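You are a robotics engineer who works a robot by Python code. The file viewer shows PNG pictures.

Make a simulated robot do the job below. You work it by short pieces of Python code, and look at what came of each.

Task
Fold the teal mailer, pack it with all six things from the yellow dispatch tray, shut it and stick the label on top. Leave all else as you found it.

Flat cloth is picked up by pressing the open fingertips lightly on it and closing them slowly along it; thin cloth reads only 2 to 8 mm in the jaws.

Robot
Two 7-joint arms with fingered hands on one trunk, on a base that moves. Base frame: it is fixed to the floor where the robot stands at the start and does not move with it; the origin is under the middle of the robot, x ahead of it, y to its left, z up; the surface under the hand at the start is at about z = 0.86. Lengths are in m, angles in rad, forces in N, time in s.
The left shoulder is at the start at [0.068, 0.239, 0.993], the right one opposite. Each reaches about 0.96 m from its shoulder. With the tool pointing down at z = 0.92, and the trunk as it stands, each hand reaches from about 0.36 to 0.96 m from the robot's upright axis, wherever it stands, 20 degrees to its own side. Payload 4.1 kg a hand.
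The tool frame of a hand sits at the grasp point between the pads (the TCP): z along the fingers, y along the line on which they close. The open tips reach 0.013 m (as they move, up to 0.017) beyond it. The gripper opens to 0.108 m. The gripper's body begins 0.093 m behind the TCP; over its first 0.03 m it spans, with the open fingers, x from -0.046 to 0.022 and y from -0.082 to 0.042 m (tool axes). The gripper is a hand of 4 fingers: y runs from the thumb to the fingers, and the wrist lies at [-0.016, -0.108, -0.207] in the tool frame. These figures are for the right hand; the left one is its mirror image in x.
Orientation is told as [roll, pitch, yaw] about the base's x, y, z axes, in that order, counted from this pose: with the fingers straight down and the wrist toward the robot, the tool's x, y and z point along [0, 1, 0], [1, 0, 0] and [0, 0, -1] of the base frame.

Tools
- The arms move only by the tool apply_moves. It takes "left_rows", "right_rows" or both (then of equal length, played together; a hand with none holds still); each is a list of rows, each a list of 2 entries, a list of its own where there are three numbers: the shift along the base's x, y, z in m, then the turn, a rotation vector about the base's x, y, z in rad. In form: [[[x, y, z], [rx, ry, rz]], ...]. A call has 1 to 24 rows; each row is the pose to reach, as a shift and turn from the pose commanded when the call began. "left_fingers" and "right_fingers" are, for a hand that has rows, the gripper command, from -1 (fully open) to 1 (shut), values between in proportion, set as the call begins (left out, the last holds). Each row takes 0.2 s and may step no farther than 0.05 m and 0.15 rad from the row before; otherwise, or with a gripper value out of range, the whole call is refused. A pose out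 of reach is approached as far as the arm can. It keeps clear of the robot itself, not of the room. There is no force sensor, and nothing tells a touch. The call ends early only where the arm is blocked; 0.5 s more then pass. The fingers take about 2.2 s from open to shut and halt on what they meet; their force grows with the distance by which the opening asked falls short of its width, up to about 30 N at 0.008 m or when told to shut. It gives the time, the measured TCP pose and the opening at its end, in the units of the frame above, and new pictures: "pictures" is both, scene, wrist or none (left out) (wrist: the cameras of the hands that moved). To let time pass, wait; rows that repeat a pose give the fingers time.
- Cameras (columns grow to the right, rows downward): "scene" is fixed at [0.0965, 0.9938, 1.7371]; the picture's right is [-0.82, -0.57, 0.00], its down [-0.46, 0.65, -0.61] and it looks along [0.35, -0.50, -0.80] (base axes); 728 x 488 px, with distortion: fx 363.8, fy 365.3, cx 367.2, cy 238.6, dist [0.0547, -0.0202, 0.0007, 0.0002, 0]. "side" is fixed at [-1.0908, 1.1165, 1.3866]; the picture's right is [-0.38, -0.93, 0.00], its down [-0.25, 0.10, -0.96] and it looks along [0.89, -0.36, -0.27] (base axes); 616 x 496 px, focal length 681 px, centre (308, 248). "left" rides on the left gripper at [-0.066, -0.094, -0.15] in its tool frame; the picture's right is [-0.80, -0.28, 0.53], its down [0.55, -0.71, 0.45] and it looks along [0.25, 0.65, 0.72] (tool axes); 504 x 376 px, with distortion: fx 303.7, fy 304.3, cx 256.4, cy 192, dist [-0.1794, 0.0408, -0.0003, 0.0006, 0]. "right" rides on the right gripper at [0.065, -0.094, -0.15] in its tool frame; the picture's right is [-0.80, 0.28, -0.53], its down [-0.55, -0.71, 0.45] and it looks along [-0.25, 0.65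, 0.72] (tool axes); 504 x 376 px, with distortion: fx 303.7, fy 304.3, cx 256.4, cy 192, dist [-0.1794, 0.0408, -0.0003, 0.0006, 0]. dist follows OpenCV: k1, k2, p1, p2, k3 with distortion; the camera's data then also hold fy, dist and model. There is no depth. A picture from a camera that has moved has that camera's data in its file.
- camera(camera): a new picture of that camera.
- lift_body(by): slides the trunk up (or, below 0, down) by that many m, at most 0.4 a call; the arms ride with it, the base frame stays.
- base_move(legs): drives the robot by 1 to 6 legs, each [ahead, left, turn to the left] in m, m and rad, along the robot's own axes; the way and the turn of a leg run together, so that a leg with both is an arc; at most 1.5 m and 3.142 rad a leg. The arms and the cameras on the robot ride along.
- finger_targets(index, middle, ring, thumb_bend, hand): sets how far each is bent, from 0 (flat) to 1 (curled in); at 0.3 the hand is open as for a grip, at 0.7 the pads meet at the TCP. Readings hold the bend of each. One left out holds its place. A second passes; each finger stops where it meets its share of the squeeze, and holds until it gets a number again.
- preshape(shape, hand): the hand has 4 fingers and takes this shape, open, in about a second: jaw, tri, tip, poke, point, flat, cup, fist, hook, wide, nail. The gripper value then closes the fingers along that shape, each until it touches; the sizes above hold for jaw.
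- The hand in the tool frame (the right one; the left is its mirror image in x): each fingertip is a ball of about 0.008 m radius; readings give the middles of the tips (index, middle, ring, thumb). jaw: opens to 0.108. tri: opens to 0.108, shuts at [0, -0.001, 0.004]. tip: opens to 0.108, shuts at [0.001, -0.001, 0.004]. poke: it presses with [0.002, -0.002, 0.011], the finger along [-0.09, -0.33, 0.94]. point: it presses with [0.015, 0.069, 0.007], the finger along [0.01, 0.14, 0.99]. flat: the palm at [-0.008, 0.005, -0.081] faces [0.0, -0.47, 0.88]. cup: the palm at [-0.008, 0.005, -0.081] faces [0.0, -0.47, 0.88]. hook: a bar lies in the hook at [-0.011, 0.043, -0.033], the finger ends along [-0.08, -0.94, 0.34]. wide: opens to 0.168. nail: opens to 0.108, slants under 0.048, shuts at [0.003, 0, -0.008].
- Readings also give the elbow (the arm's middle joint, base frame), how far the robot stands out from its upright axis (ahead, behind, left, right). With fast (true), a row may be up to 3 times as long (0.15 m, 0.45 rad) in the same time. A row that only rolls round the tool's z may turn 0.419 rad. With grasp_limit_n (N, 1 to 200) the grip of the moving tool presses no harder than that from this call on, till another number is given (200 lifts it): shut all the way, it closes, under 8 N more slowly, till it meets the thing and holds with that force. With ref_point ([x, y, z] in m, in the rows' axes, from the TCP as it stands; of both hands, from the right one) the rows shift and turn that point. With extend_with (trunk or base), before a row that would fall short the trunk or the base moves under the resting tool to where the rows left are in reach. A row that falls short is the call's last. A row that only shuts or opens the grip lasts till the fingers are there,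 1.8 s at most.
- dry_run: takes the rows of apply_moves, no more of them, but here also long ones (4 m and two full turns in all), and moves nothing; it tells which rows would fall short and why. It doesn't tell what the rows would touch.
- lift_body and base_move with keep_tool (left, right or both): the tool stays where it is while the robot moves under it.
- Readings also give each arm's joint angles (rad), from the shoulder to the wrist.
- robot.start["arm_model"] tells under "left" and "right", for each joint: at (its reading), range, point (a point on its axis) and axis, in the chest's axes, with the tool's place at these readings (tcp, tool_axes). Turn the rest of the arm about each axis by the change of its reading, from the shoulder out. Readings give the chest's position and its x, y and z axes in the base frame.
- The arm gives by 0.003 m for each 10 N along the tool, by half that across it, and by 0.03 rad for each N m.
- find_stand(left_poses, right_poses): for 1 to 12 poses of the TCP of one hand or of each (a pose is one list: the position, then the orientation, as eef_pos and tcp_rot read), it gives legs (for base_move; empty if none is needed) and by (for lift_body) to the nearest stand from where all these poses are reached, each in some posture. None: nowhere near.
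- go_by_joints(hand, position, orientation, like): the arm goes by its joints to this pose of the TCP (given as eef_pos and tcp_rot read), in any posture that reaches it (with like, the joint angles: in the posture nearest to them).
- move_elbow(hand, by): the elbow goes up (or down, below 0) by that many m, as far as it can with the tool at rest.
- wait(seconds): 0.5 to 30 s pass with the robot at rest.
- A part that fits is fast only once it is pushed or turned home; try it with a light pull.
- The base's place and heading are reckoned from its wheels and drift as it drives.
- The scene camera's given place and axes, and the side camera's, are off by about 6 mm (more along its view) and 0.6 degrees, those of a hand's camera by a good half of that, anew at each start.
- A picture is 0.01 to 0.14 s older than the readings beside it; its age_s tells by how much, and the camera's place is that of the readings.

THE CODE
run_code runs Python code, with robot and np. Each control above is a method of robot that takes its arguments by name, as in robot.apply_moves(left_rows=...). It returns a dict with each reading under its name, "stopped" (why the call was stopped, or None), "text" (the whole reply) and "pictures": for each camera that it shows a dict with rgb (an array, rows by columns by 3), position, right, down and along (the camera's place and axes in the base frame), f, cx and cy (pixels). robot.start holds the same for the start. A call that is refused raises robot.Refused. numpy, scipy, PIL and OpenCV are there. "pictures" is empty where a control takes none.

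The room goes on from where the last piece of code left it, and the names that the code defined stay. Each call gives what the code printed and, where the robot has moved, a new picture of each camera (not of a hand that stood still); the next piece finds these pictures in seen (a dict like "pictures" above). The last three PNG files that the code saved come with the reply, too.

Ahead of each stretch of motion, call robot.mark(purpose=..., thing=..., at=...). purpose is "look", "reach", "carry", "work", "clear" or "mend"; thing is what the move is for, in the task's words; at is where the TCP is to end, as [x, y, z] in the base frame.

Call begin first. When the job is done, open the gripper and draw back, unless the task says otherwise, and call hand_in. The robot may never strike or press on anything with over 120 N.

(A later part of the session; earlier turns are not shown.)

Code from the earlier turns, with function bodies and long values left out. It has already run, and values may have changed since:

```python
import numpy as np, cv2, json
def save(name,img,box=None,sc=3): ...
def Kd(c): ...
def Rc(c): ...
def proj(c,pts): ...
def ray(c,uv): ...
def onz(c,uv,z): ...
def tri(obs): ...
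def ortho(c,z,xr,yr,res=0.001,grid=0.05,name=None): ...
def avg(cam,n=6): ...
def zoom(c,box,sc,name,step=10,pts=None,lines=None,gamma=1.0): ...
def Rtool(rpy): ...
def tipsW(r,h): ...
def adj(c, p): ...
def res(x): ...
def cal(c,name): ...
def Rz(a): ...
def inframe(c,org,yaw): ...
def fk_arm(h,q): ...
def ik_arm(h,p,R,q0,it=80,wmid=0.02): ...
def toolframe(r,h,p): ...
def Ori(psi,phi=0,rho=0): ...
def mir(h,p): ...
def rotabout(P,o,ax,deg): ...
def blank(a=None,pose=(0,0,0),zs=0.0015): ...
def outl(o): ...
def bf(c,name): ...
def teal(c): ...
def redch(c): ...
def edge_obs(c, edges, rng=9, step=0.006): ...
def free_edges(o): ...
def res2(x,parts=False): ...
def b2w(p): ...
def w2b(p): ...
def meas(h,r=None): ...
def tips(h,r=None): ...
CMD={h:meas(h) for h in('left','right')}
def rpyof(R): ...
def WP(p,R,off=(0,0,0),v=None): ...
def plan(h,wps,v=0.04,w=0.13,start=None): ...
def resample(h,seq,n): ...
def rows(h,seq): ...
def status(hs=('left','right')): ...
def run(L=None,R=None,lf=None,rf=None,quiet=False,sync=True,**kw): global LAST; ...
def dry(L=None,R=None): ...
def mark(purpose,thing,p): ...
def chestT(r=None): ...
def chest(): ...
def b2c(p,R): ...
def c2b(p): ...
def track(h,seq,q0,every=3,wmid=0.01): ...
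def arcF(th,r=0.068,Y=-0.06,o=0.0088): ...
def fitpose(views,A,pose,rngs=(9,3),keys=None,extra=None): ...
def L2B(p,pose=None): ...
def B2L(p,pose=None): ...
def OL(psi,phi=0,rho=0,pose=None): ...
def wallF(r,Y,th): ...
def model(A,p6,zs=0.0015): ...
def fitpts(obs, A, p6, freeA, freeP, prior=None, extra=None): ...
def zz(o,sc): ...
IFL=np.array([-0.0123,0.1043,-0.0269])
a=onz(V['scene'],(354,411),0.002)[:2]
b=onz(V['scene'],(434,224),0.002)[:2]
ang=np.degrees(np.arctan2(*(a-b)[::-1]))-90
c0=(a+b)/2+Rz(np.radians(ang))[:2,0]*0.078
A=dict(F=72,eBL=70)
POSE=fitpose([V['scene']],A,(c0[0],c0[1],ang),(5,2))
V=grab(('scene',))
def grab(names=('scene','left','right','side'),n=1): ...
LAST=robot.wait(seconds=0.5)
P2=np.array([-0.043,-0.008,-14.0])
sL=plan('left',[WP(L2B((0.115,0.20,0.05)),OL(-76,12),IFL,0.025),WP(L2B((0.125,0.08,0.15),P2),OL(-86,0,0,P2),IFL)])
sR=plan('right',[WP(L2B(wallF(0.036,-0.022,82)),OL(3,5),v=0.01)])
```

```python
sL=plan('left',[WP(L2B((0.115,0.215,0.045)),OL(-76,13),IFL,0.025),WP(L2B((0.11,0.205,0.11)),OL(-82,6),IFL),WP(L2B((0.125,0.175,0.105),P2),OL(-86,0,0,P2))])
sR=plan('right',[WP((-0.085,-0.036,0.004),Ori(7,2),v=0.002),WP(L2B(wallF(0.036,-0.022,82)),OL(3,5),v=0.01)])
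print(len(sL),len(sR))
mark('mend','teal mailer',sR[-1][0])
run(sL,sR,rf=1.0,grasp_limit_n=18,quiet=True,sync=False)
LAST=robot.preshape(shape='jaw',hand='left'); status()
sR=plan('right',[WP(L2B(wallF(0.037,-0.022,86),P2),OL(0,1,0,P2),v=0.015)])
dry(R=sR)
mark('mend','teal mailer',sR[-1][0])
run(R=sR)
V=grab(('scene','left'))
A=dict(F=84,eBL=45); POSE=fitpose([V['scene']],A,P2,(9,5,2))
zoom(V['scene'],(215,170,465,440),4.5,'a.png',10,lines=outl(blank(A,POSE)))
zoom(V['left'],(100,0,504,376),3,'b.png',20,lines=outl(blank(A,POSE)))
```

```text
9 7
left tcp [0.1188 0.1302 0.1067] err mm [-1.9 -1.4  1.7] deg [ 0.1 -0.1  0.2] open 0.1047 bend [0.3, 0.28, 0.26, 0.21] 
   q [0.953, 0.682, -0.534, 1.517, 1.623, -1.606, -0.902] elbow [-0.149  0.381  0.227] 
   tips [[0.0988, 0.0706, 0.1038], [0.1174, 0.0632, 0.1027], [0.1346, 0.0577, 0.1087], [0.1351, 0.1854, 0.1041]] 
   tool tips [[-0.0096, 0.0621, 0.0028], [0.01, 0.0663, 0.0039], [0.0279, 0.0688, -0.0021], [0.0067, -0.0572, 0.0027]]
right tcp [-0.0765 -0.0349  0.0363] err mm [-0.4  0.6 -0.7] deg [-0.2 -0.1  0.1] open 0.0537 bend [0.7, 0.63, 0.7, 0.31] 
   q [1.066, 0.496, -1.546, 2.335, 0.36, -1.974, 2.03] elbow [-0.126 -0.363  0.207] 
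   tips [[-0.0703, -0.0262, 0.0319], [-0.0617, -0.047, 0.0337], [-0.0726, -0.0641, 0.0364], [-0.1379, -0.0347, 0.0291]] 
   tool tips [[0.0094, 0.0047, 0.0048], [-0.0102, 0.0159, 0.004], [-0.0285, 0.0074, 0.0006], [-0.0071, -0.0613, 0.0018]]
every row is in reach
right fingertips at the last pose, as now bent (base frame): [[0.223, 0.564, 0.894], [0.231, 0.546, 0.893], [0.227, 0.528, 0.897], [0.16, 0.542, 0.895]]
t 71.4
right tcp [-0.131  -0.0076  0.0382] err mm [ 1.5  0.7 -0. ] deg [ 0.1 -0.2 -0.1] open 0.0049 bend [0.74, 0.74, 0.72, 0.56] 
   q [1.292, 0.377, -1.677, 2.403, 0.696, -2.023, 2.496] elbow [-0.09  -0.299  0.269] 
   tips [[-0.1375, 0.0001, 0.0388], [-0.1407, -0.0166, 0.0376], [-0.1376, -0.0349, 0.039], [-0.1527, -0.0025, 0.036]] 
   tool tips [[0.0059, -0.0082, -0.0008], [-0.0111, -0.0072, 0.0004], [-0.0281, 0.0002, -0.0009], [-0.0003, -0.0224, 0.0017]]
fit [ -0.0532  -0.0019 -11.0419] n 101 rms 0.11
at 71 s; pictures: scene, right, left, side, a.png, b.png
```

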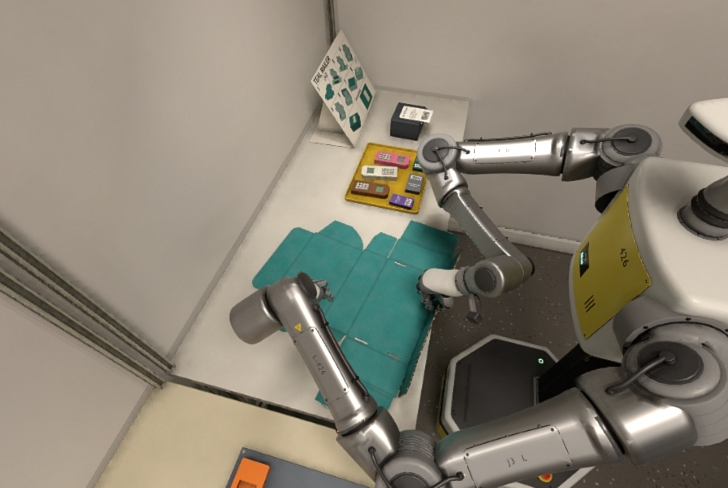

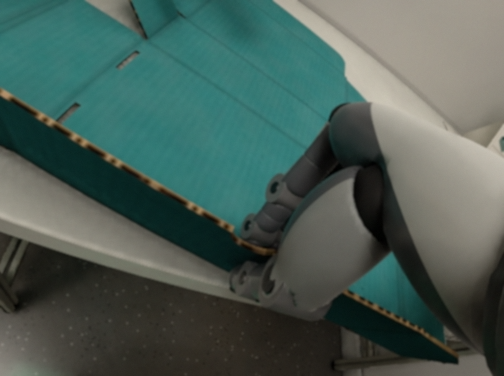

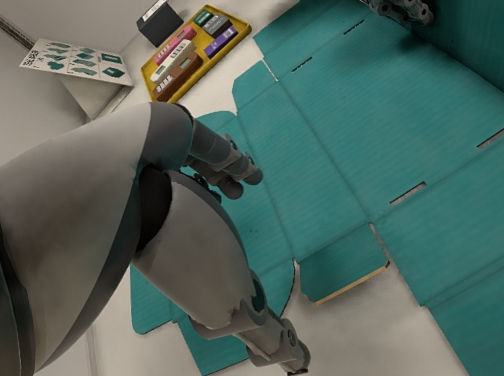

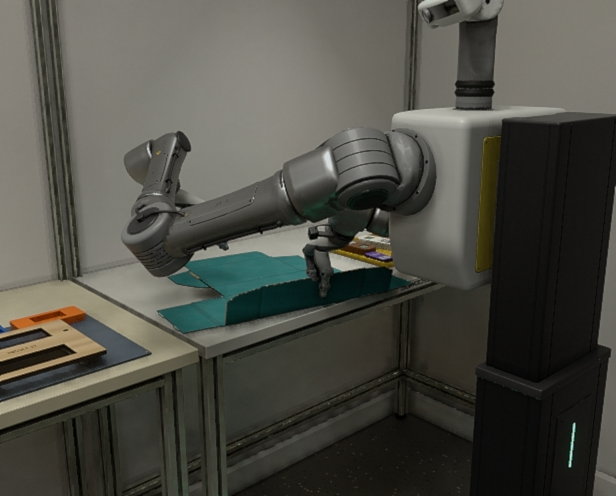

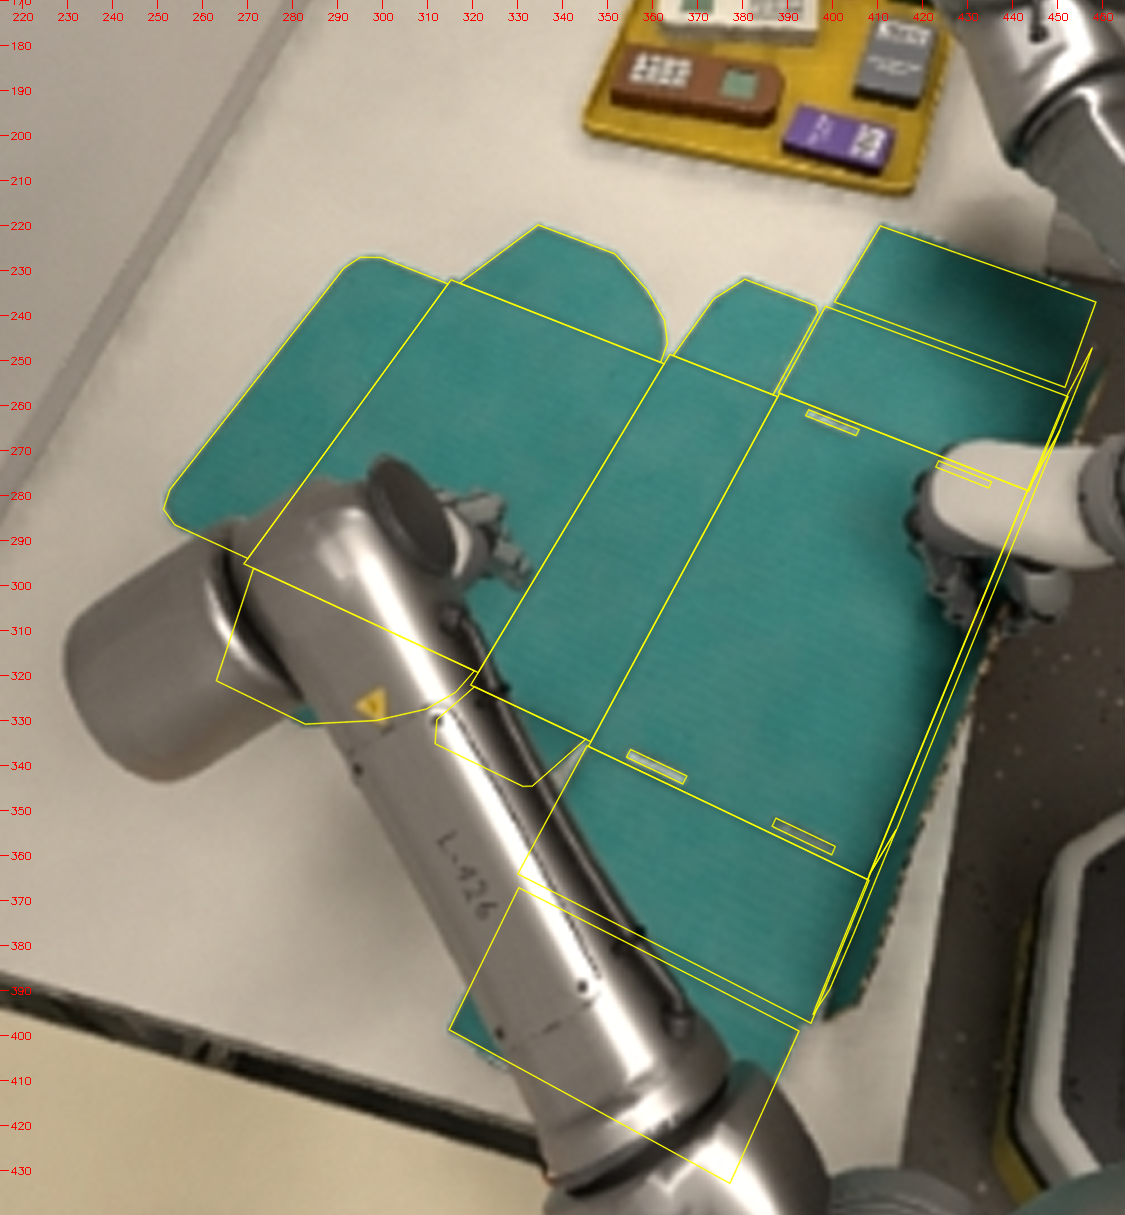

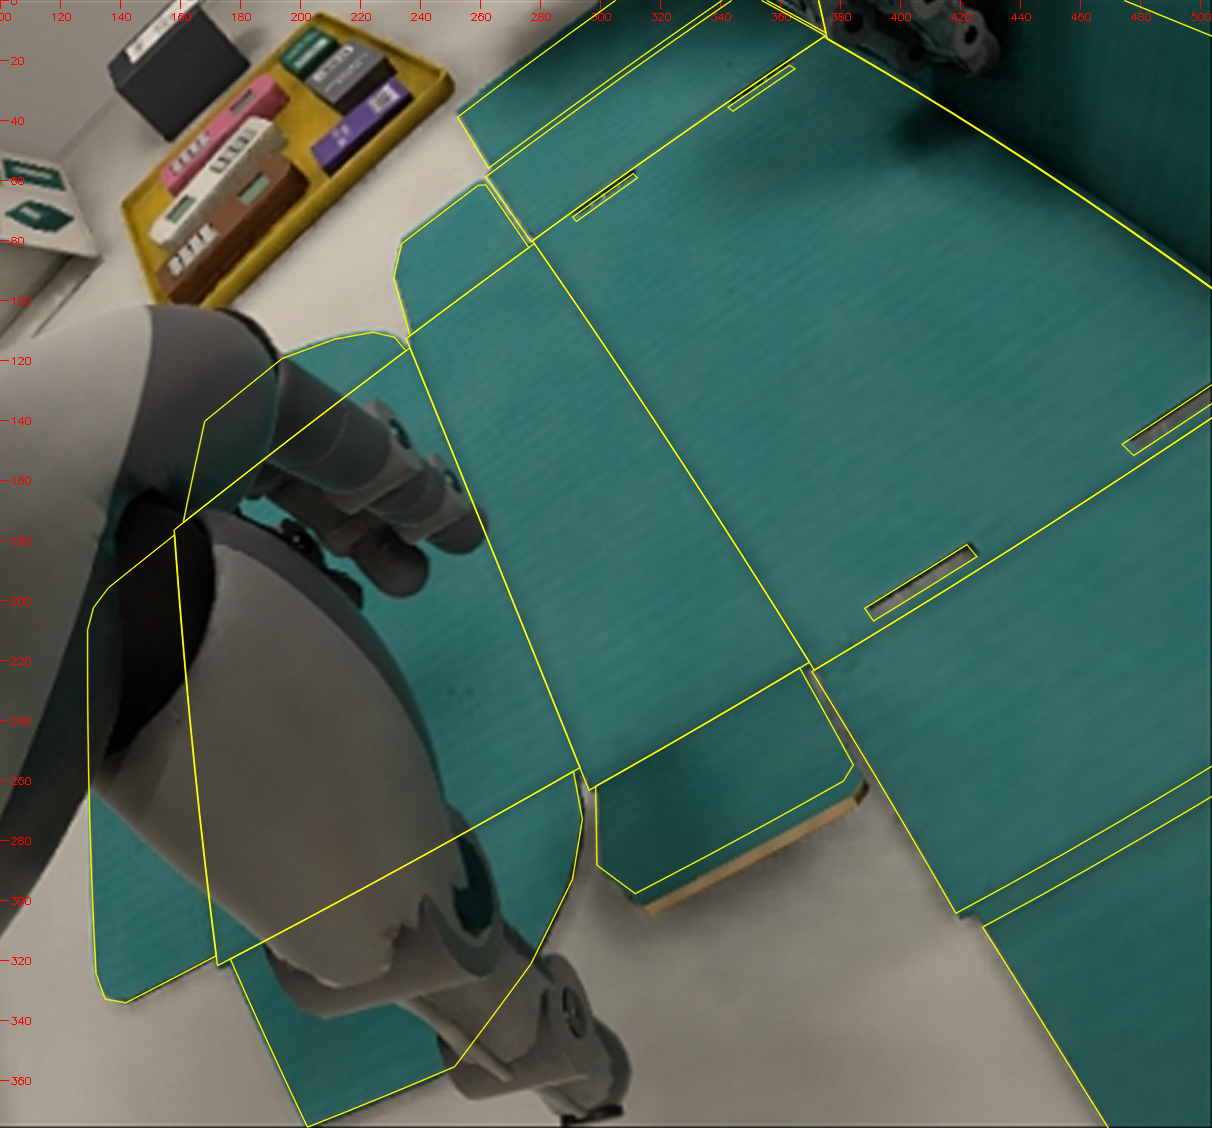

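```python
PIN=np.array([0,0,0.004])
sR=plan('right',[WP(L2B((-0.094,-0.022,0.06)),OL(2,1),v=0.008),WP(L2B((-0.085,-0.02,0.108)),OL(14,0),v=0.025),WP(L2B((-0.035,-0.008,0.10)),OL(62,0)),WP(L2B((-0.028,-0.005,0.024)),OL(85,0),v=0.03),WP(L2B((-0.028,-0.005,0.006)),OL(85,0),v=0.007)])
sL=plan('left',[WP(L2B((0.1245,0.15,0.09)),OL(-90,0,-12),PIN),WP(L2B((0.1245,0.148,0.052)),OL(-90,0,-15),PIN,0.015)])
print(len(sL),len(sR)); dry(sL,sR)
mark('reach','teal mailer back ear',sL[-1][0])
ok=run(sL,sR,rf=-1.0)
if ok:
    sL=plan('left',[WP(L2B((0.1245,0.1295,0.052)),OL(-90,0,-15),PIN,0.002)])
    run(L=sL,lf=1.0,grasp_limit_n=12)
    LAST=robot.wait(seconds=0.5); status(['left'])
V=grab(('scene','left'))
A=dict(F=74,eBL=90); POSE=fitpose([V['scene'],],A,POSE,(4,2))
print(B2L(tips('left')),B2L(tips('right')))
zoom(V['left'],(100,0,504,376),3,'b.png',20,lines=outl(blank(A,POSE)))
```

```text
5 20
every row is in reach
left fingertips at the last pose, as now bent (base frame): [[0.393, 0.69, 0.916], [0.411, 0.693, 0.911], [0.429, 0.696, 0.91], [0.389, 0.814, 0.913]]
right fingertips at the last pose, as now bent (base frame): [[0.26, 0.57, 0.867], [0.277, 0.573, 0.866], [0.293, 0.581, 0.866], [0.268, 0.556, 0.864]]
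t 77.7
left tcp [0.0974 0.1181 0.0584] err mm [-1.  -1.2  2.5] deg [-0.1 -0.3  0.1] open 0.1031 bend [0.3, 0.3, 0.3, 0.32] 
   q [0.988, 0.586, -0.602, 1.302, 1.696, -1.724, -0.894] elbow [-0.134  0.343  0.217] 
   tips [[0.0758, 0.059, 0.0582], [0.094, 0.0557, 0.0521], [0.1119, 0.0519, 0.0506], [0.1151, 0.177, 0.0545]] 
   tool tips [[-0.0096, 0.0621, 0.0028], [0.0098, 0.0619, 0.004], [0.0279, 0.0622, 0.0008], [0.007, -0.0612, 0.0021]]
right tcp [-0.0817 -0.0013  0.0132] err mm [-0.1  0.2  7.2] deg [ 1.5 -1.  -0. ] open 0.1019 bend [0.31, 0.31, 0.3, 0.32] 
   q [1.758, 0.639, -2.297, 2.039, -0.281, -0.278, 1.988] elbow [-0.089 -0.353  0.456] 
   tips [[-0.0735, 0.0591, 0.0109], [-0.0553, 0.0539, 0.0109], [-0.0372, 0.0505, 0.0143], [-0.0912, -0.0626, 0.0105]] 
   tool tips [[0.0088, 0.0602, 0.004], [-0.0101, 0.0602, 0.0041], [-0.0284, 0.0621, 0.0009], [-0.0078, -0.0616, 0.001]]
t 80.2
left tcp [0.094  0.1003 0.0589] err mm [-0.9 -0.9  3. ] deg [-0.1 -0.4  0.1] open 0.0611 bend [0.6, 0.58, 0.6, 0.37] 
   q [0.993, 0.564, -0.609, 1.318, 1.686, -1.71, -0.862] elbow [-0.133  0.337  0.215] 
   tips [[0.0811, 0.0801, 0.057], [0.0975, 0.0751, 0.0529], [0.1166, 0.0739, 0.0521], [0.1094, 0.1522, 0.0553]] 
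   tool tips [[-0.008, 0.0223, 0.0041], [0.0095, 0.0241, 0.0037], [0.0281, 0.0216, -0.0003], [0.0061, -0.0539, 0.0021]]
left tcp [0.094  0.1005 0.0589] err mm [-0.8 -0.7  3. ] deg [-0.1 -0.3  0.1] open 0.0474 bend [0.69, 0.66, 0.7, 0.38] 
   q [0.993, 0.564, -0.609, 1.318, 1.686, -1.71, -0.862] elbow [-0.133  0.337  0.215] 
   tips [[0.0834, 0.0946, 0.0565], [0.1001, 0.0862, 0.0525], [0.1194, 0.0877, 0.0523], [0.1095, 0.1524, 0.0553]] 
   tool tips [[-0.0084, 0.0078, 0.0047], [0.01, 0.0129, 0.004], [0.0281, 0.0077, -0.0005], [0.0061, -0.0539, 0.0021]]
fit [ -0.0623  -0.0011 -10.6857] n 97 rms 0.12
[[0.1255 0.121  0.0565]
 [0.1434 0.1159 0.0525]
 [0.1621 0.121  0.0523]
 [0.1404 0.1827 0.0553]] [[-0.0229  0.0572  0.0101]
 [-0.0048  0.0588  0.011 ]
 [ 0.0143  0.0556  0.0135]
 [-0.0179 -0.0657  0.0106]]
at 82 s; pictures: scene, right, left, side, b.png
```

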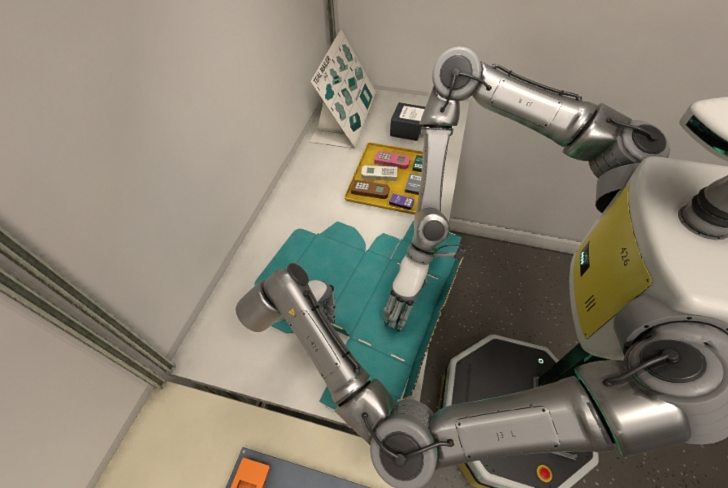

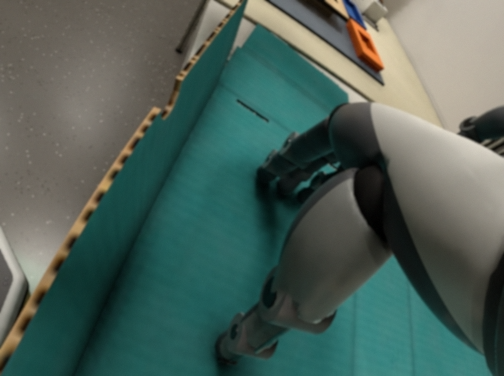

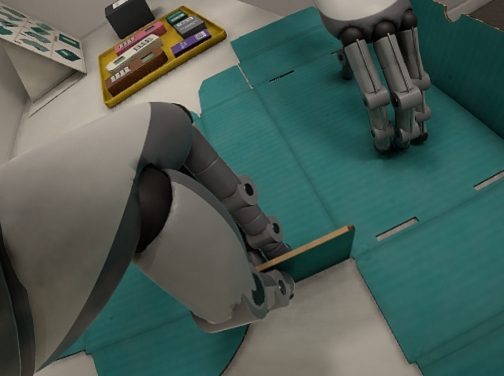

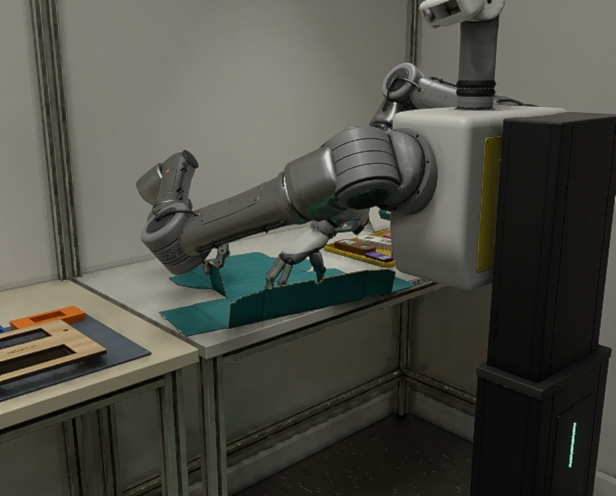

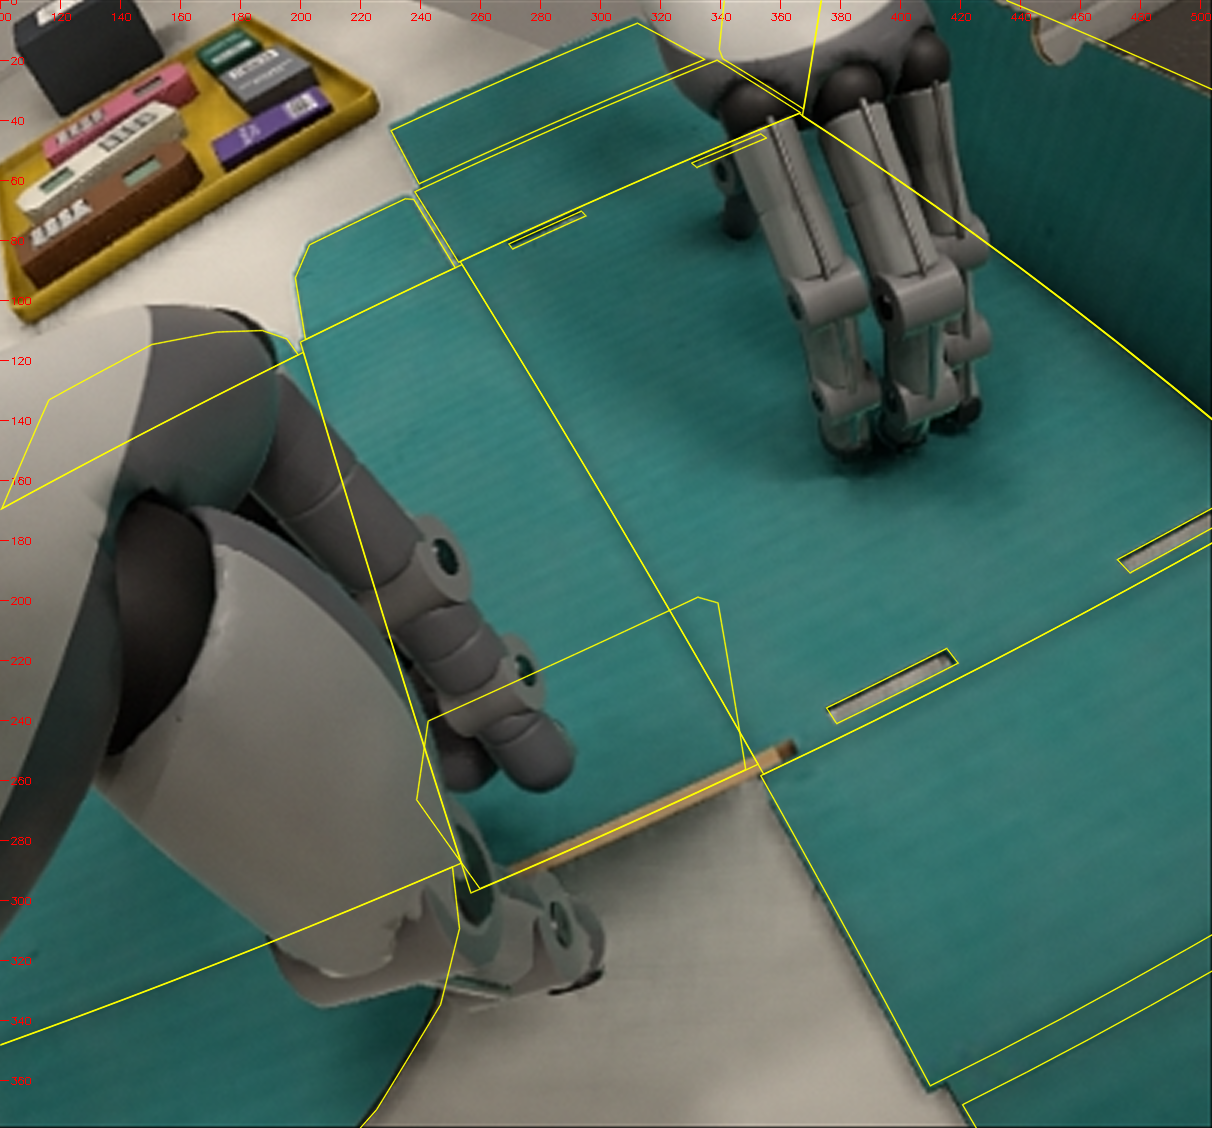

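```python
sL=plan('left',[WP(L2B((0.1255,0.1295,0.050)),OL(-90,0,-15),PIN,0.006)])
mark('reach','teal mailer back ear',sL[-1][0])
run(L=sL,quiet=True)
LAST=robot.finger_targets(hand='left',thumb_bend=0.75); status(['left'])
run(L=[CMD['left']],lf=1.0,grasp_limit_n=12)
V=grab(('scene','left'))
POSE=fitpose([V['scene'],],A,POSE,(4,2))
print(B2L(tips('left')),B2L(tips('right')))
zoom(V['left'],(100,0,504,376),3,'b.png',20,lines=outl(blank(A,POSE)))
```

```text
left tcp [0.0862 0.1033 0.0572] err mm [0.2 0.6 3.3] deg [-0.2 -0.3 -0.2] open 0.0024 bend [0.74, 0.73, 0.72, 0.61] 
   q [0.969, 0.581, -0.604, 1.37, 1.689, -1.707, -0.84] elbow [-0.139  0.343  0.207] 
   tips [[0.082, 0.1122, 0.0581], [0.0977, 0.1069, 0.0535], [0.1123, 0.0983, 0.0499], [0.0908, 0.1255, 0.0528]] 
   tool tips [[-0.0059, -0.0079, 0.0006], [0.0112, -0.0057, 0.0009], [0.0275, 0.0, 0.0003], [0.0014, -0.0226, 0.0041]]
t 87.8
left tcp [0.085  0.1016 0.056 ] err mm [-1.1 -1.1  2.1] deg [ 0.  -0.2  0. ] open 0.0002 bend [0.72, 0.72, 0.72, 0.64] 
   q [0.967, 0.579, -0.604, 1.372, 1.688, -1.705, -0.834] elbow [-0.139  0.343  0.207] 
   tips [[0.0776, 0.1055, 0.0562], [0.0948, 0.1004, 0.0501], [0.111, 0.0967, 0.0487], [0.0875, 0.1181, 0.0534]] 
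   tool tips [[-0.0077, -0.0025, 0.0018], [0.0111, -0.0007, 0.0032], [0.0275, 0.0, 0.0003], [0.0001, -0.0167, 0.0027]]
fit [ -0.0622  -0.0014 -10.6833] n 96 rms 0.13
[[0.1176 0.131  0.0562]
 [0.1354 0.1292 0.0501]
 [0.152  0.1285 0.0487]
 [0.1249 0.1452 0.0534]] [[-0.022   0.0588  0.0106]
 [-0.0029  0.0585  0.0106]
 [ 0.0152  0.0572  0.0141]
 [-0.0171 -0.0622  0.0108]]
at 89 s; pictures: scene, left, side, b.png
```

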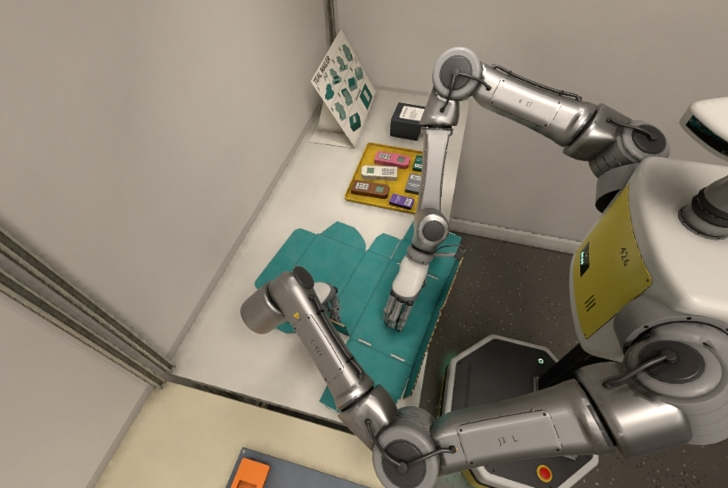

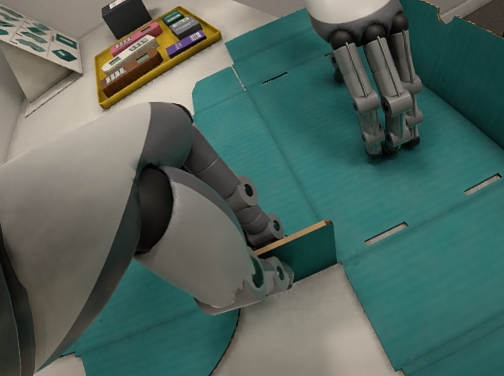

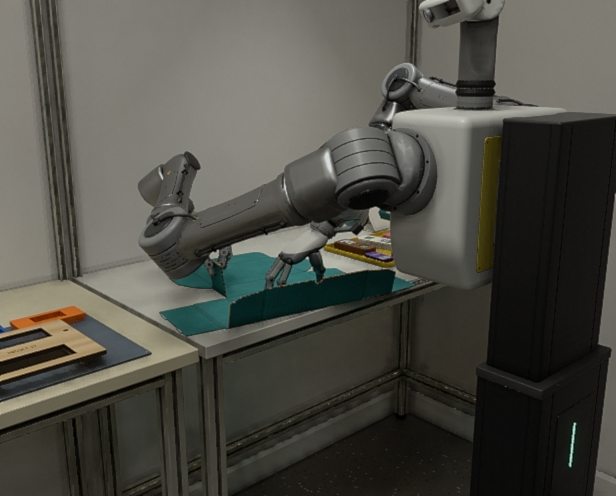

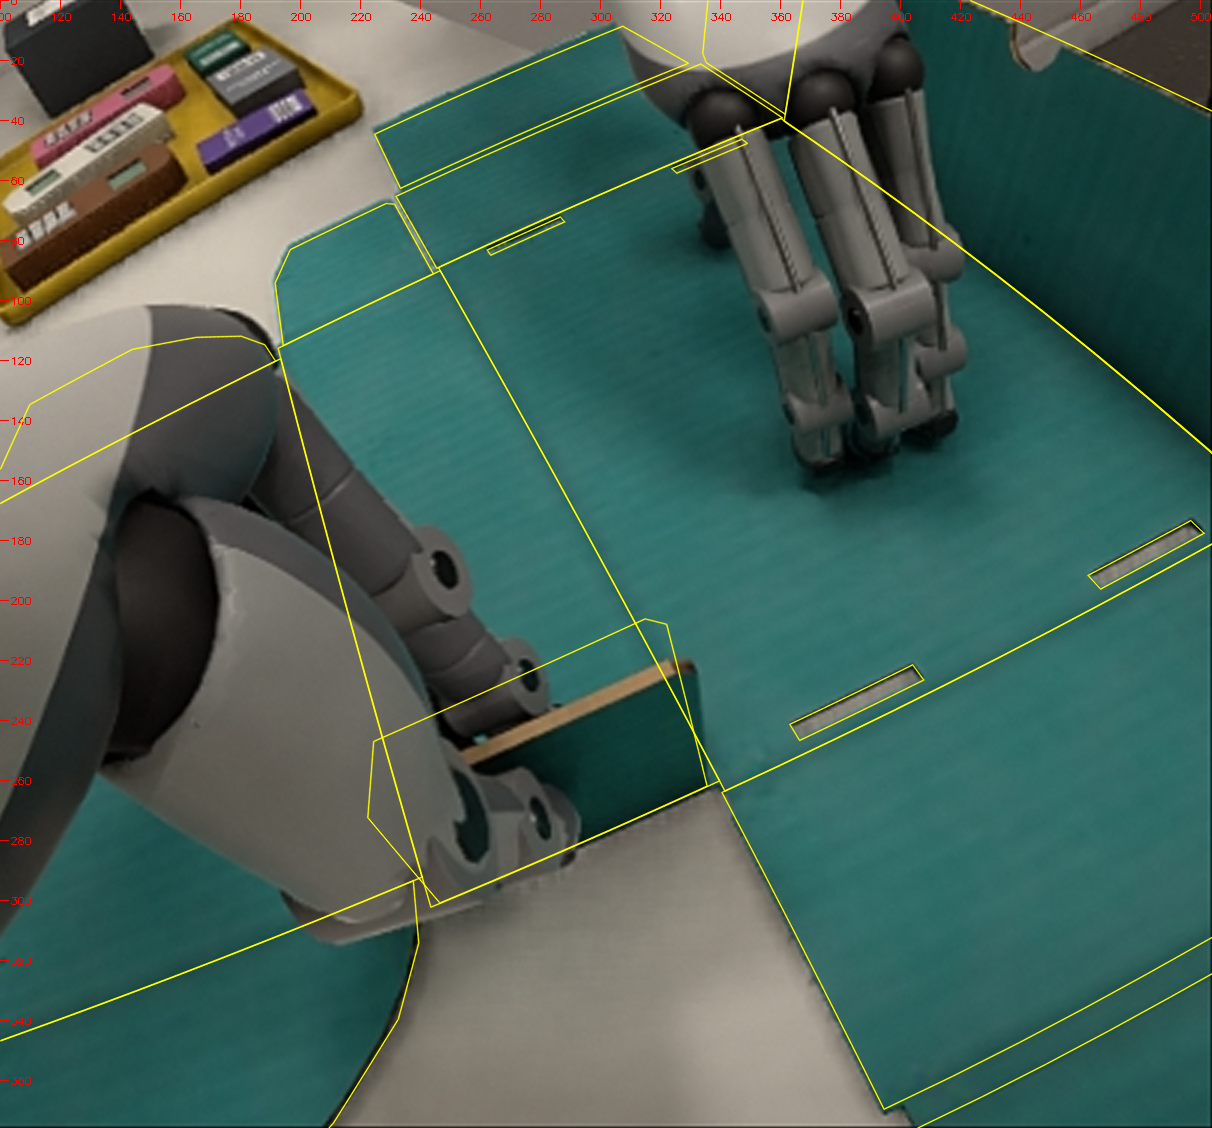

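```python
GE=np.array([0,-0.009,0.0027])
def earG(th,Y,g=(0.125,0.0535),err=(0.001,0.001,-0.0021)):
    p=rotabout(np.array([g[0],Y,g[1]]),np.array([0.0842,0,0.001]),[0,-1,0],th); return L2B(p)+err
w=[WP(earG(t,0.1375-0.012*min(1,t/50)),OL(-90,0,-15+37*t/90),GE) for t in (6,14,23,32,41,50)]
sL=plan('left',w)
mark('work','teal mailer back wall',sL[-1][0])
run(L=sL); status(['right'])
V=grab(('scene','left'))
A=dict(F=74,eBL=94,B=50); POSE2=fitpose([V['scene'],],A,POSE,(4,2))
print(B2L(tips('left'),POSE2),B2L(tips('right'),POSE2))
zoom(V['scene'],(215,150,485,440),4,'a.png',10,lines=outl(blank(A,POSE2)))
zoom(V['left'],(100,0,504,376),3,'b.png',20,lines=outl(blank(A,POSE2)))
```

```text
t 91.8
left tcp [0.0315 0.099  0.0714] err mm [ 2.4 -2.1  4.8] deg [ 0.2 -0.3 -0.1] open 0.0002 bend [0.71, 0.73, 0.72, 0.64] 
   q [0.738, 0.738, -0.548, 1.944, 1.503, -1.47, -0.747] elbow [-0.203  0.416  0.172] 
   tips [[0.0241, 0.102, 0.0678], [0.0453, 0.1009, 0.0713], [0.0589, 0.0943, 0.0744], [0.035, 0.1153, 0.0688]] 
   tool tips [[-0.0082, -0.0015, 0.0028], [0.0131, -0.0044, 0.0014], [0.028, -0.0005, -0.0002], [0.0001, -0.0167, 0.0027]]
right tcp [-0.082  -0.0007  0.0132] err mm [-0.4  0.7  7.2] deg [ 1.4 -0.9  0.9] open 0.0999 bend [0.31, 0.32, 0.3, 0.34] 
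   q [1.752, 0.635, -2.293, 2.032, -0.286, -0.265, 1.981] elbow [-0.09  -0.351  0.456] 
   tips [[-0.0748, 0.0597, 0.0107], [-0.0577, 0.054, 0.0105], [-0.0384, 0.0518, 0.0142], [-0.0909, -0.0605, 0.0093]] 
   tool tips [[0.0088, 0.0602, 0.004], [-0.0092, 0.0591, 0.0044], [-0.0284, 0.0621, 0.0009], [-0.007, -0.0601, 0.0023]]
fit [-0.0463  0.1304 -7.841 ] n 9 rms 0.11
[[ 0.0736 -0.0186  0.0678]
 [ 0.0947 -0.0168  0.0713]
 [ 0.1092 -0.0214  0.0744]
 [ 0.0826 -0.0038  0.0688]] [[-0.0186 -0.0739  0.0107]
 [-0.0008 -0.0772  0.0105]
 [ 0.0185 -0.0768  0.0142]
 [-0.0181 -0.1952  0.0093]]
at 93 s; pictures: scene, left, side, a.png, b.png
```

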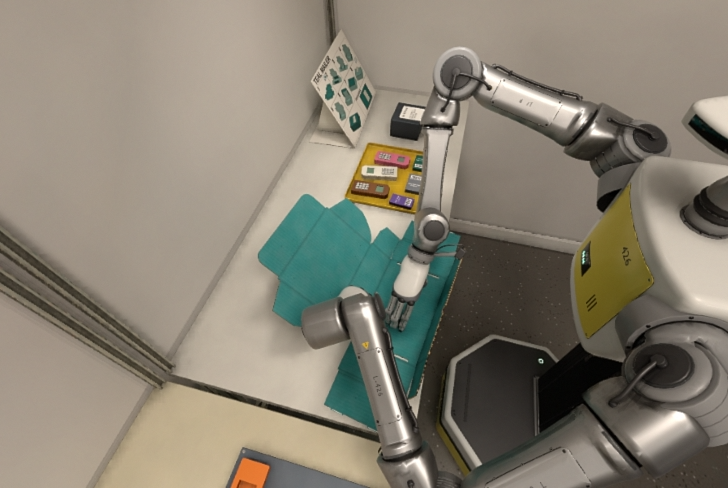

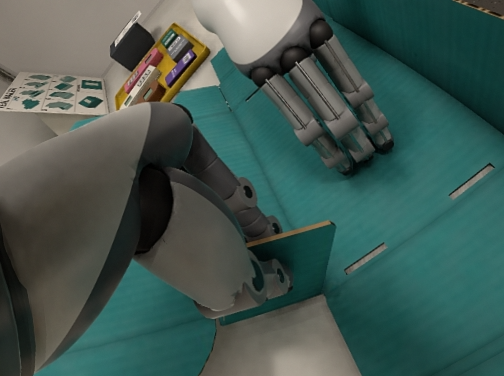

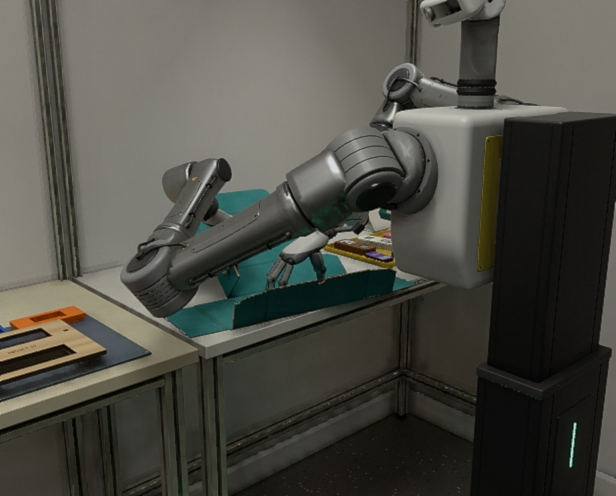

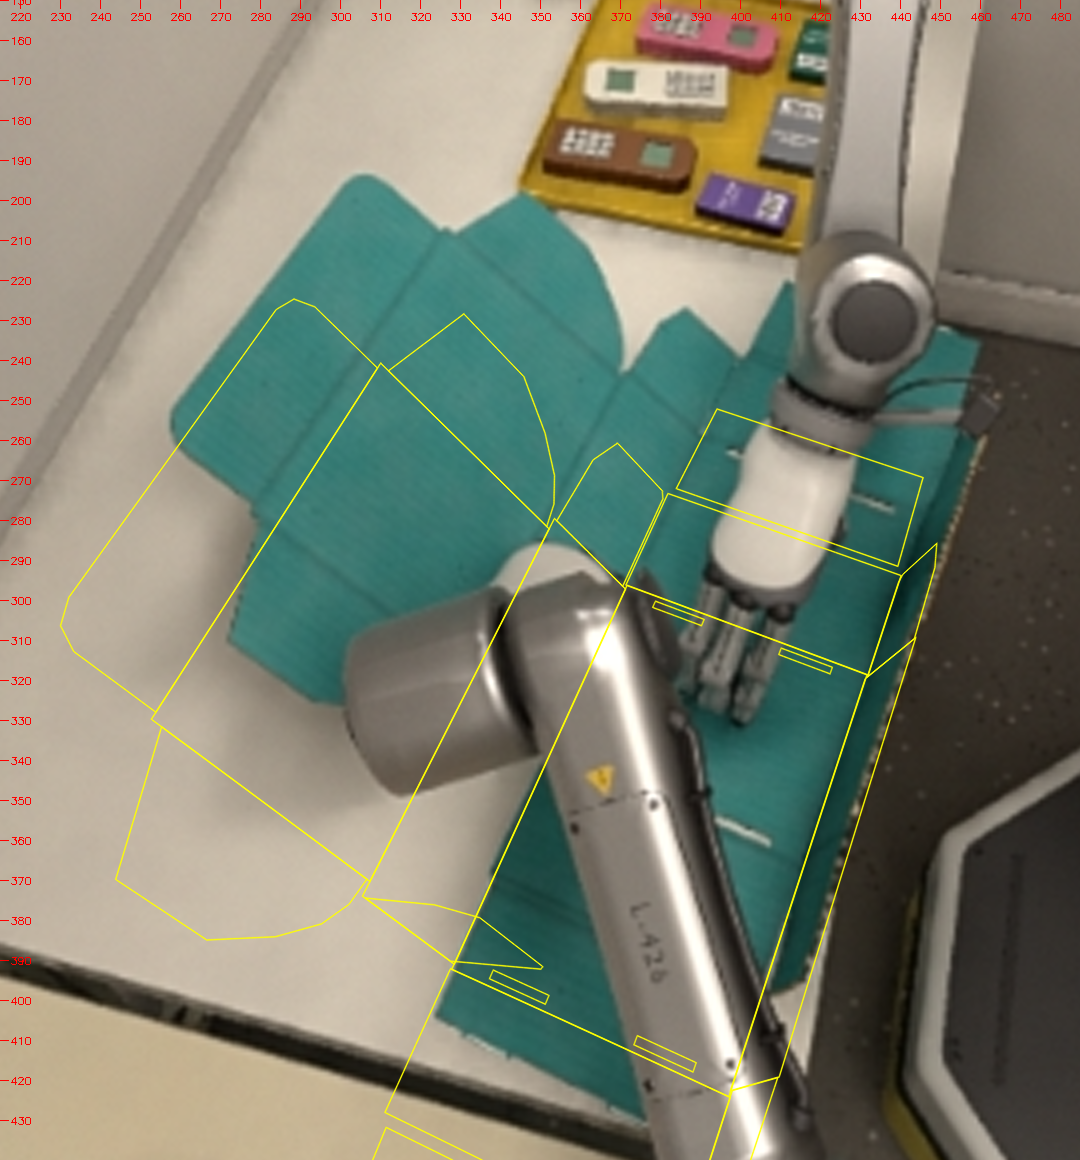

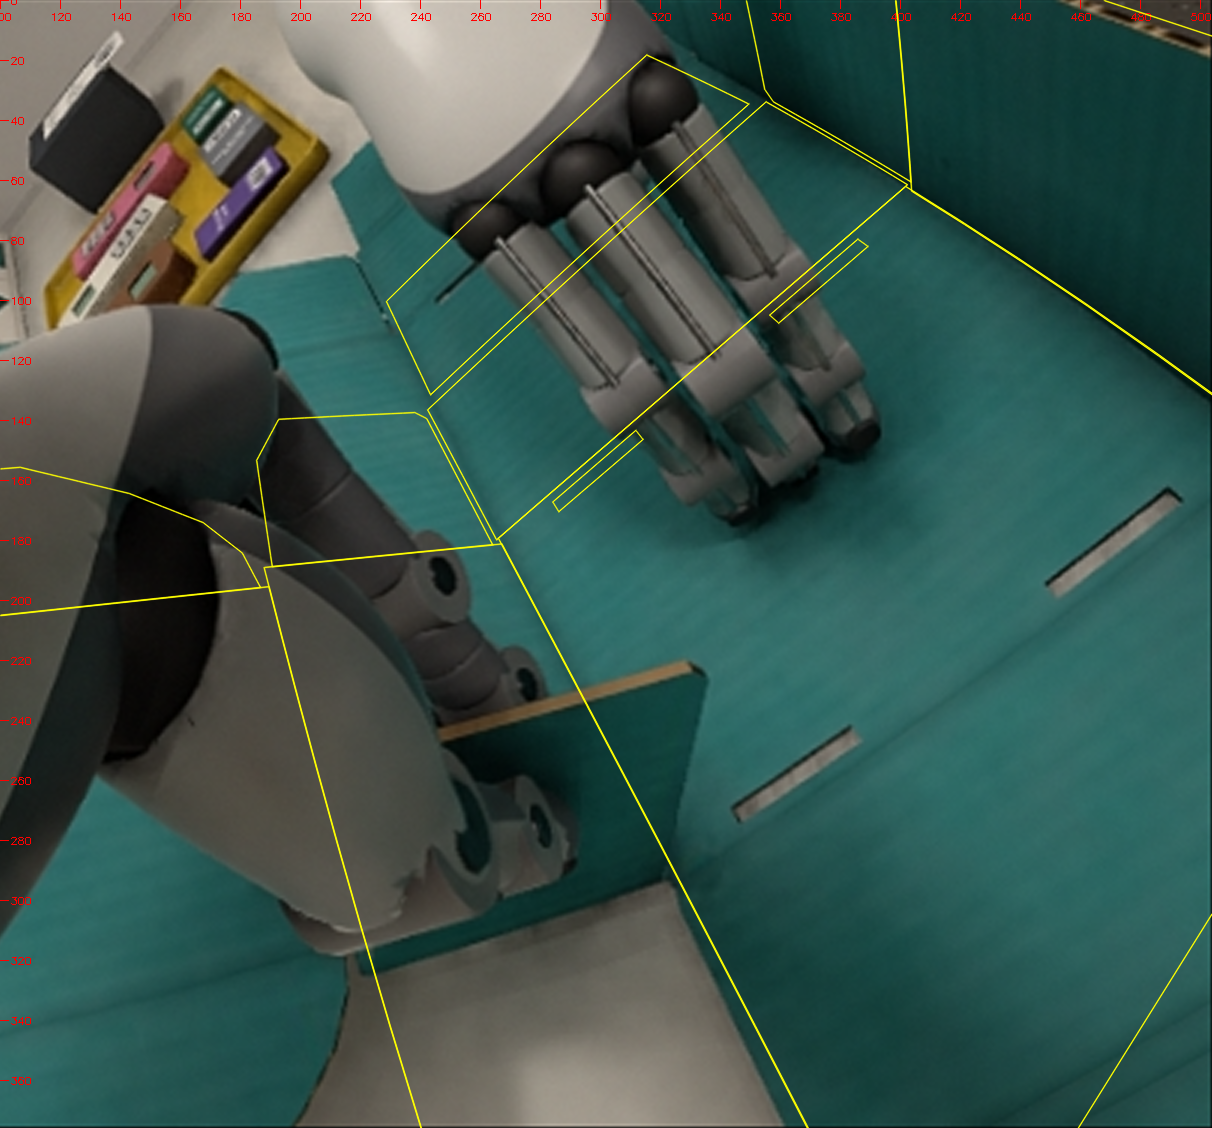

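```python
sc_,lf_=V['scene'],V['left']; s_=zz((215,150),4); l_=zz((100,0),3)
obs=[(sc_,'wL',5,s_(226,639)),(sc_,'wR',5,s_(524,191)),(sc_,'eBR',3,s_(685,308)),(sc_,'iR',2,s_(786,282)),(sc_,'iR',1,s_(980,344)),(sc_,'iL',2,s_(435,1016)),(sc_,'slotL-1','c',s_(743,831)),(sc_,'tuck',0,s_(454,234)),(sc_,'tuck',7,s_(254,500)),
(lf_,'slotL-1','c',l_(1113,543)),(lf_,'slotL1','c',l_(795,774)),(lf_,'eBL',2,l_(690,662)),(lf_,'base',2,l_(676,876)),(lf_,'iR',2,l_(331,184))]
A,p6=fitpts(obs,dict(F=76,B=40,eBL=94),(POSE[0],POSE[1],POSE[2],0,0,0),['B','lid','eBL'],[0,1,2,3,4,5],dict(lid=10))
print(B2L(tips('left'),p6),B2L(tips('right'),p6))
zoom(V['left'],(100,0,504,376),3,'b.png',20,lines=outl(model(A,p6)))
```

```text
{'F': 76, 'B': np.float64(38.6), 'eBL': np.float64(94.9), 'lid': np.float64(-0.8)} [-0.0663 -0.0028 -9.0596 -0.0013 -0.0857 -0.4045] res [ 0.5  0.1 -0.1 -0.5  0.  -0.3 -0.2 -0.2 -0.3  0.2 -0.1 -0.8 -0.1 -0.5 -2.6 -0.6  0.5  1.3 -0.1 -0.   0.5 -0.7 -0.   0.  -0.3  1.6  1.2 -0.4]
[[0.0727 0.1176 0.0678]
 [0.0939 0.1199 0.0713]
 [0.1084 0.1155 0.0744]
 [0.0814 0.1326 0.0688]] [[-0.0182  0.0604  0.0107]
 [-0.0004  0.0574  0.0105]
 [ 0.019   0.0583  0.0142]
 [-0.0152 -0.0609  0.0093]]
at 93 s; pictures: b.png
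```

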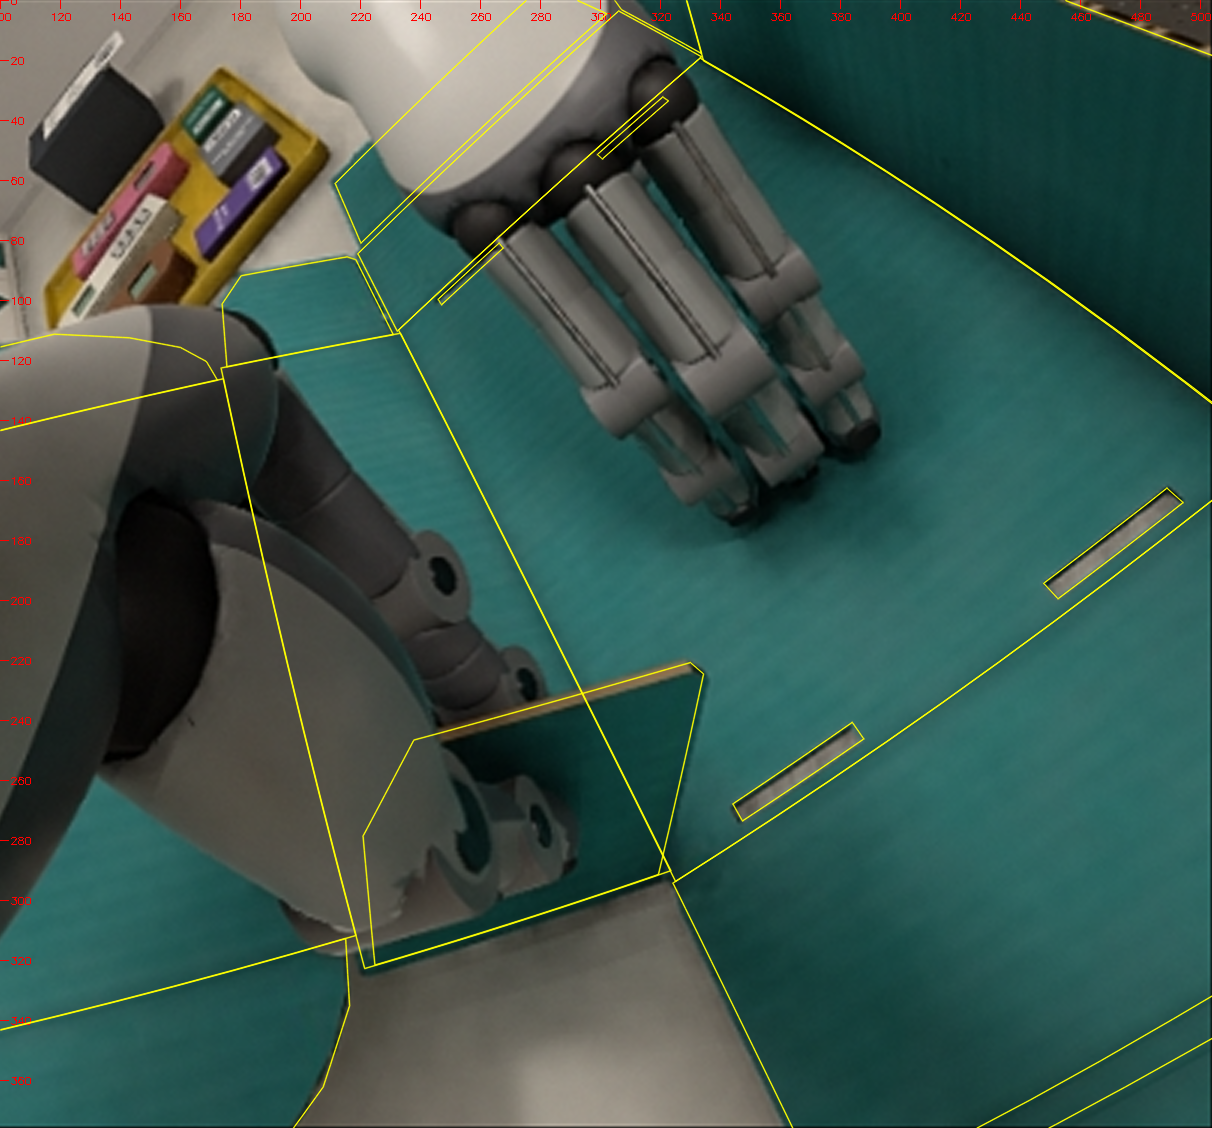

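```python
POSE=p6[:3].copy()
def earG(th,Y,err): return L2B(rotabout(np.array([0.1245,Y,0.0555]),np.array([0.0842,0,0.001]),[0,-1,0],th))+err
w=[WP(earG(t,0.124,np.array([-0.003+0.002*(t-47)/43,0.001,-0.0045])),OL(-91,0,8+22*(t-40)/50),GE) for t in (47,56,65,73,80,86,90)]
sL=plan('left',w); dry(sL)
mark('work','teal mailer back wall',sL[-1][0])
run(L=sL); status(['right'])
V=grab(('scene','left','side'))
A=dict(F=76,eBL=96,B=88)
print(B2L(tips('left')),B2L(tips('right')))
zoom(V['scene'],(255,150,485,440),4,'a.png',10,lines=outl(blank(A,POSE)))
zoom(V['left'],(100,0,504,376),3,'b.png',20,lines=outl(blank(A,POSE)))
```

```text
every row is in reach
left fingertips at the last pose, as now bent (base frame): [[0.279, 0.702, 0.894], [0.294, 0.705, 0.903], [0.308, 0.705, 0.914], [0.282, 0.718, 0.898]]
t 97.3
left tcp [-0.0203  0.1061  0.0423] err mm [ 1.  -1.3  3.1] deg [-0.3 -0.3  0.2] open 0.0002 bend [0.71, 0.73, 0.72, 0.63] 
   q [0.379, 0.805, -0.532, 2.33, 1.052, -1.176, -0.831] elbow [-0.316  0.459  0.116] 
   tips [[-0.0244, 0.1082, 0.0361], [-0.0101, 0.1076, 0.0456], [0.0035, 0.1022, 0.0561], [-0.0161, 0.1223, 0.0399]] 
   tool tips [[-0.0069, -0.0014, 0.0031], [0.0101, -0.0033, 0.0021], [0.0278, -0.0002, 0.0003], [0.0001, -0.0167, 0.0027]]
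right tcp [-0.0823  0.0008  0.0142] err mm [-0.7  2.3  8.2] deg [ 1.3 -0.7  0.1] open 0.1011 bend [0.31, 0.3, 0.3, 0.34] 
   q [1.756, 0.635, -2.299, 2.033, -0.278, -0.271, 1.988] elbow [-0.089 -0.349  0.456] 
   tips [[-0.0742, 0.0612, 0.0116], [-0.0568, 0.058, 0.0115], [-0.0379, 0.0528, 0.015], [-0.0915, -0.0578, 0.01]] 
   tool tips [[0.0088, 0.0602, 0.004], [-0.0088, 0.0619, 0.0043], [-0.0284, 0.0621, 0.0009], [-0.0072, -0.059, 0.0028]]
[[0.0239 0.1161 0.0361]
 [0.0381 0.1179 0.0456]
 [0.0524 0.1146 0.0561]
 [0.0299 0.1314 0.0399]] [[-0.0179  0.0619  0.0116]
 [-0.0002  0.0615  0.0115]
 [ 0.0193  0.0593  0.015 ]
 [-0.0162 -0.0583  0.01  ]]
at 99 s; pictures: scene, left, side, a.png, b.png
```

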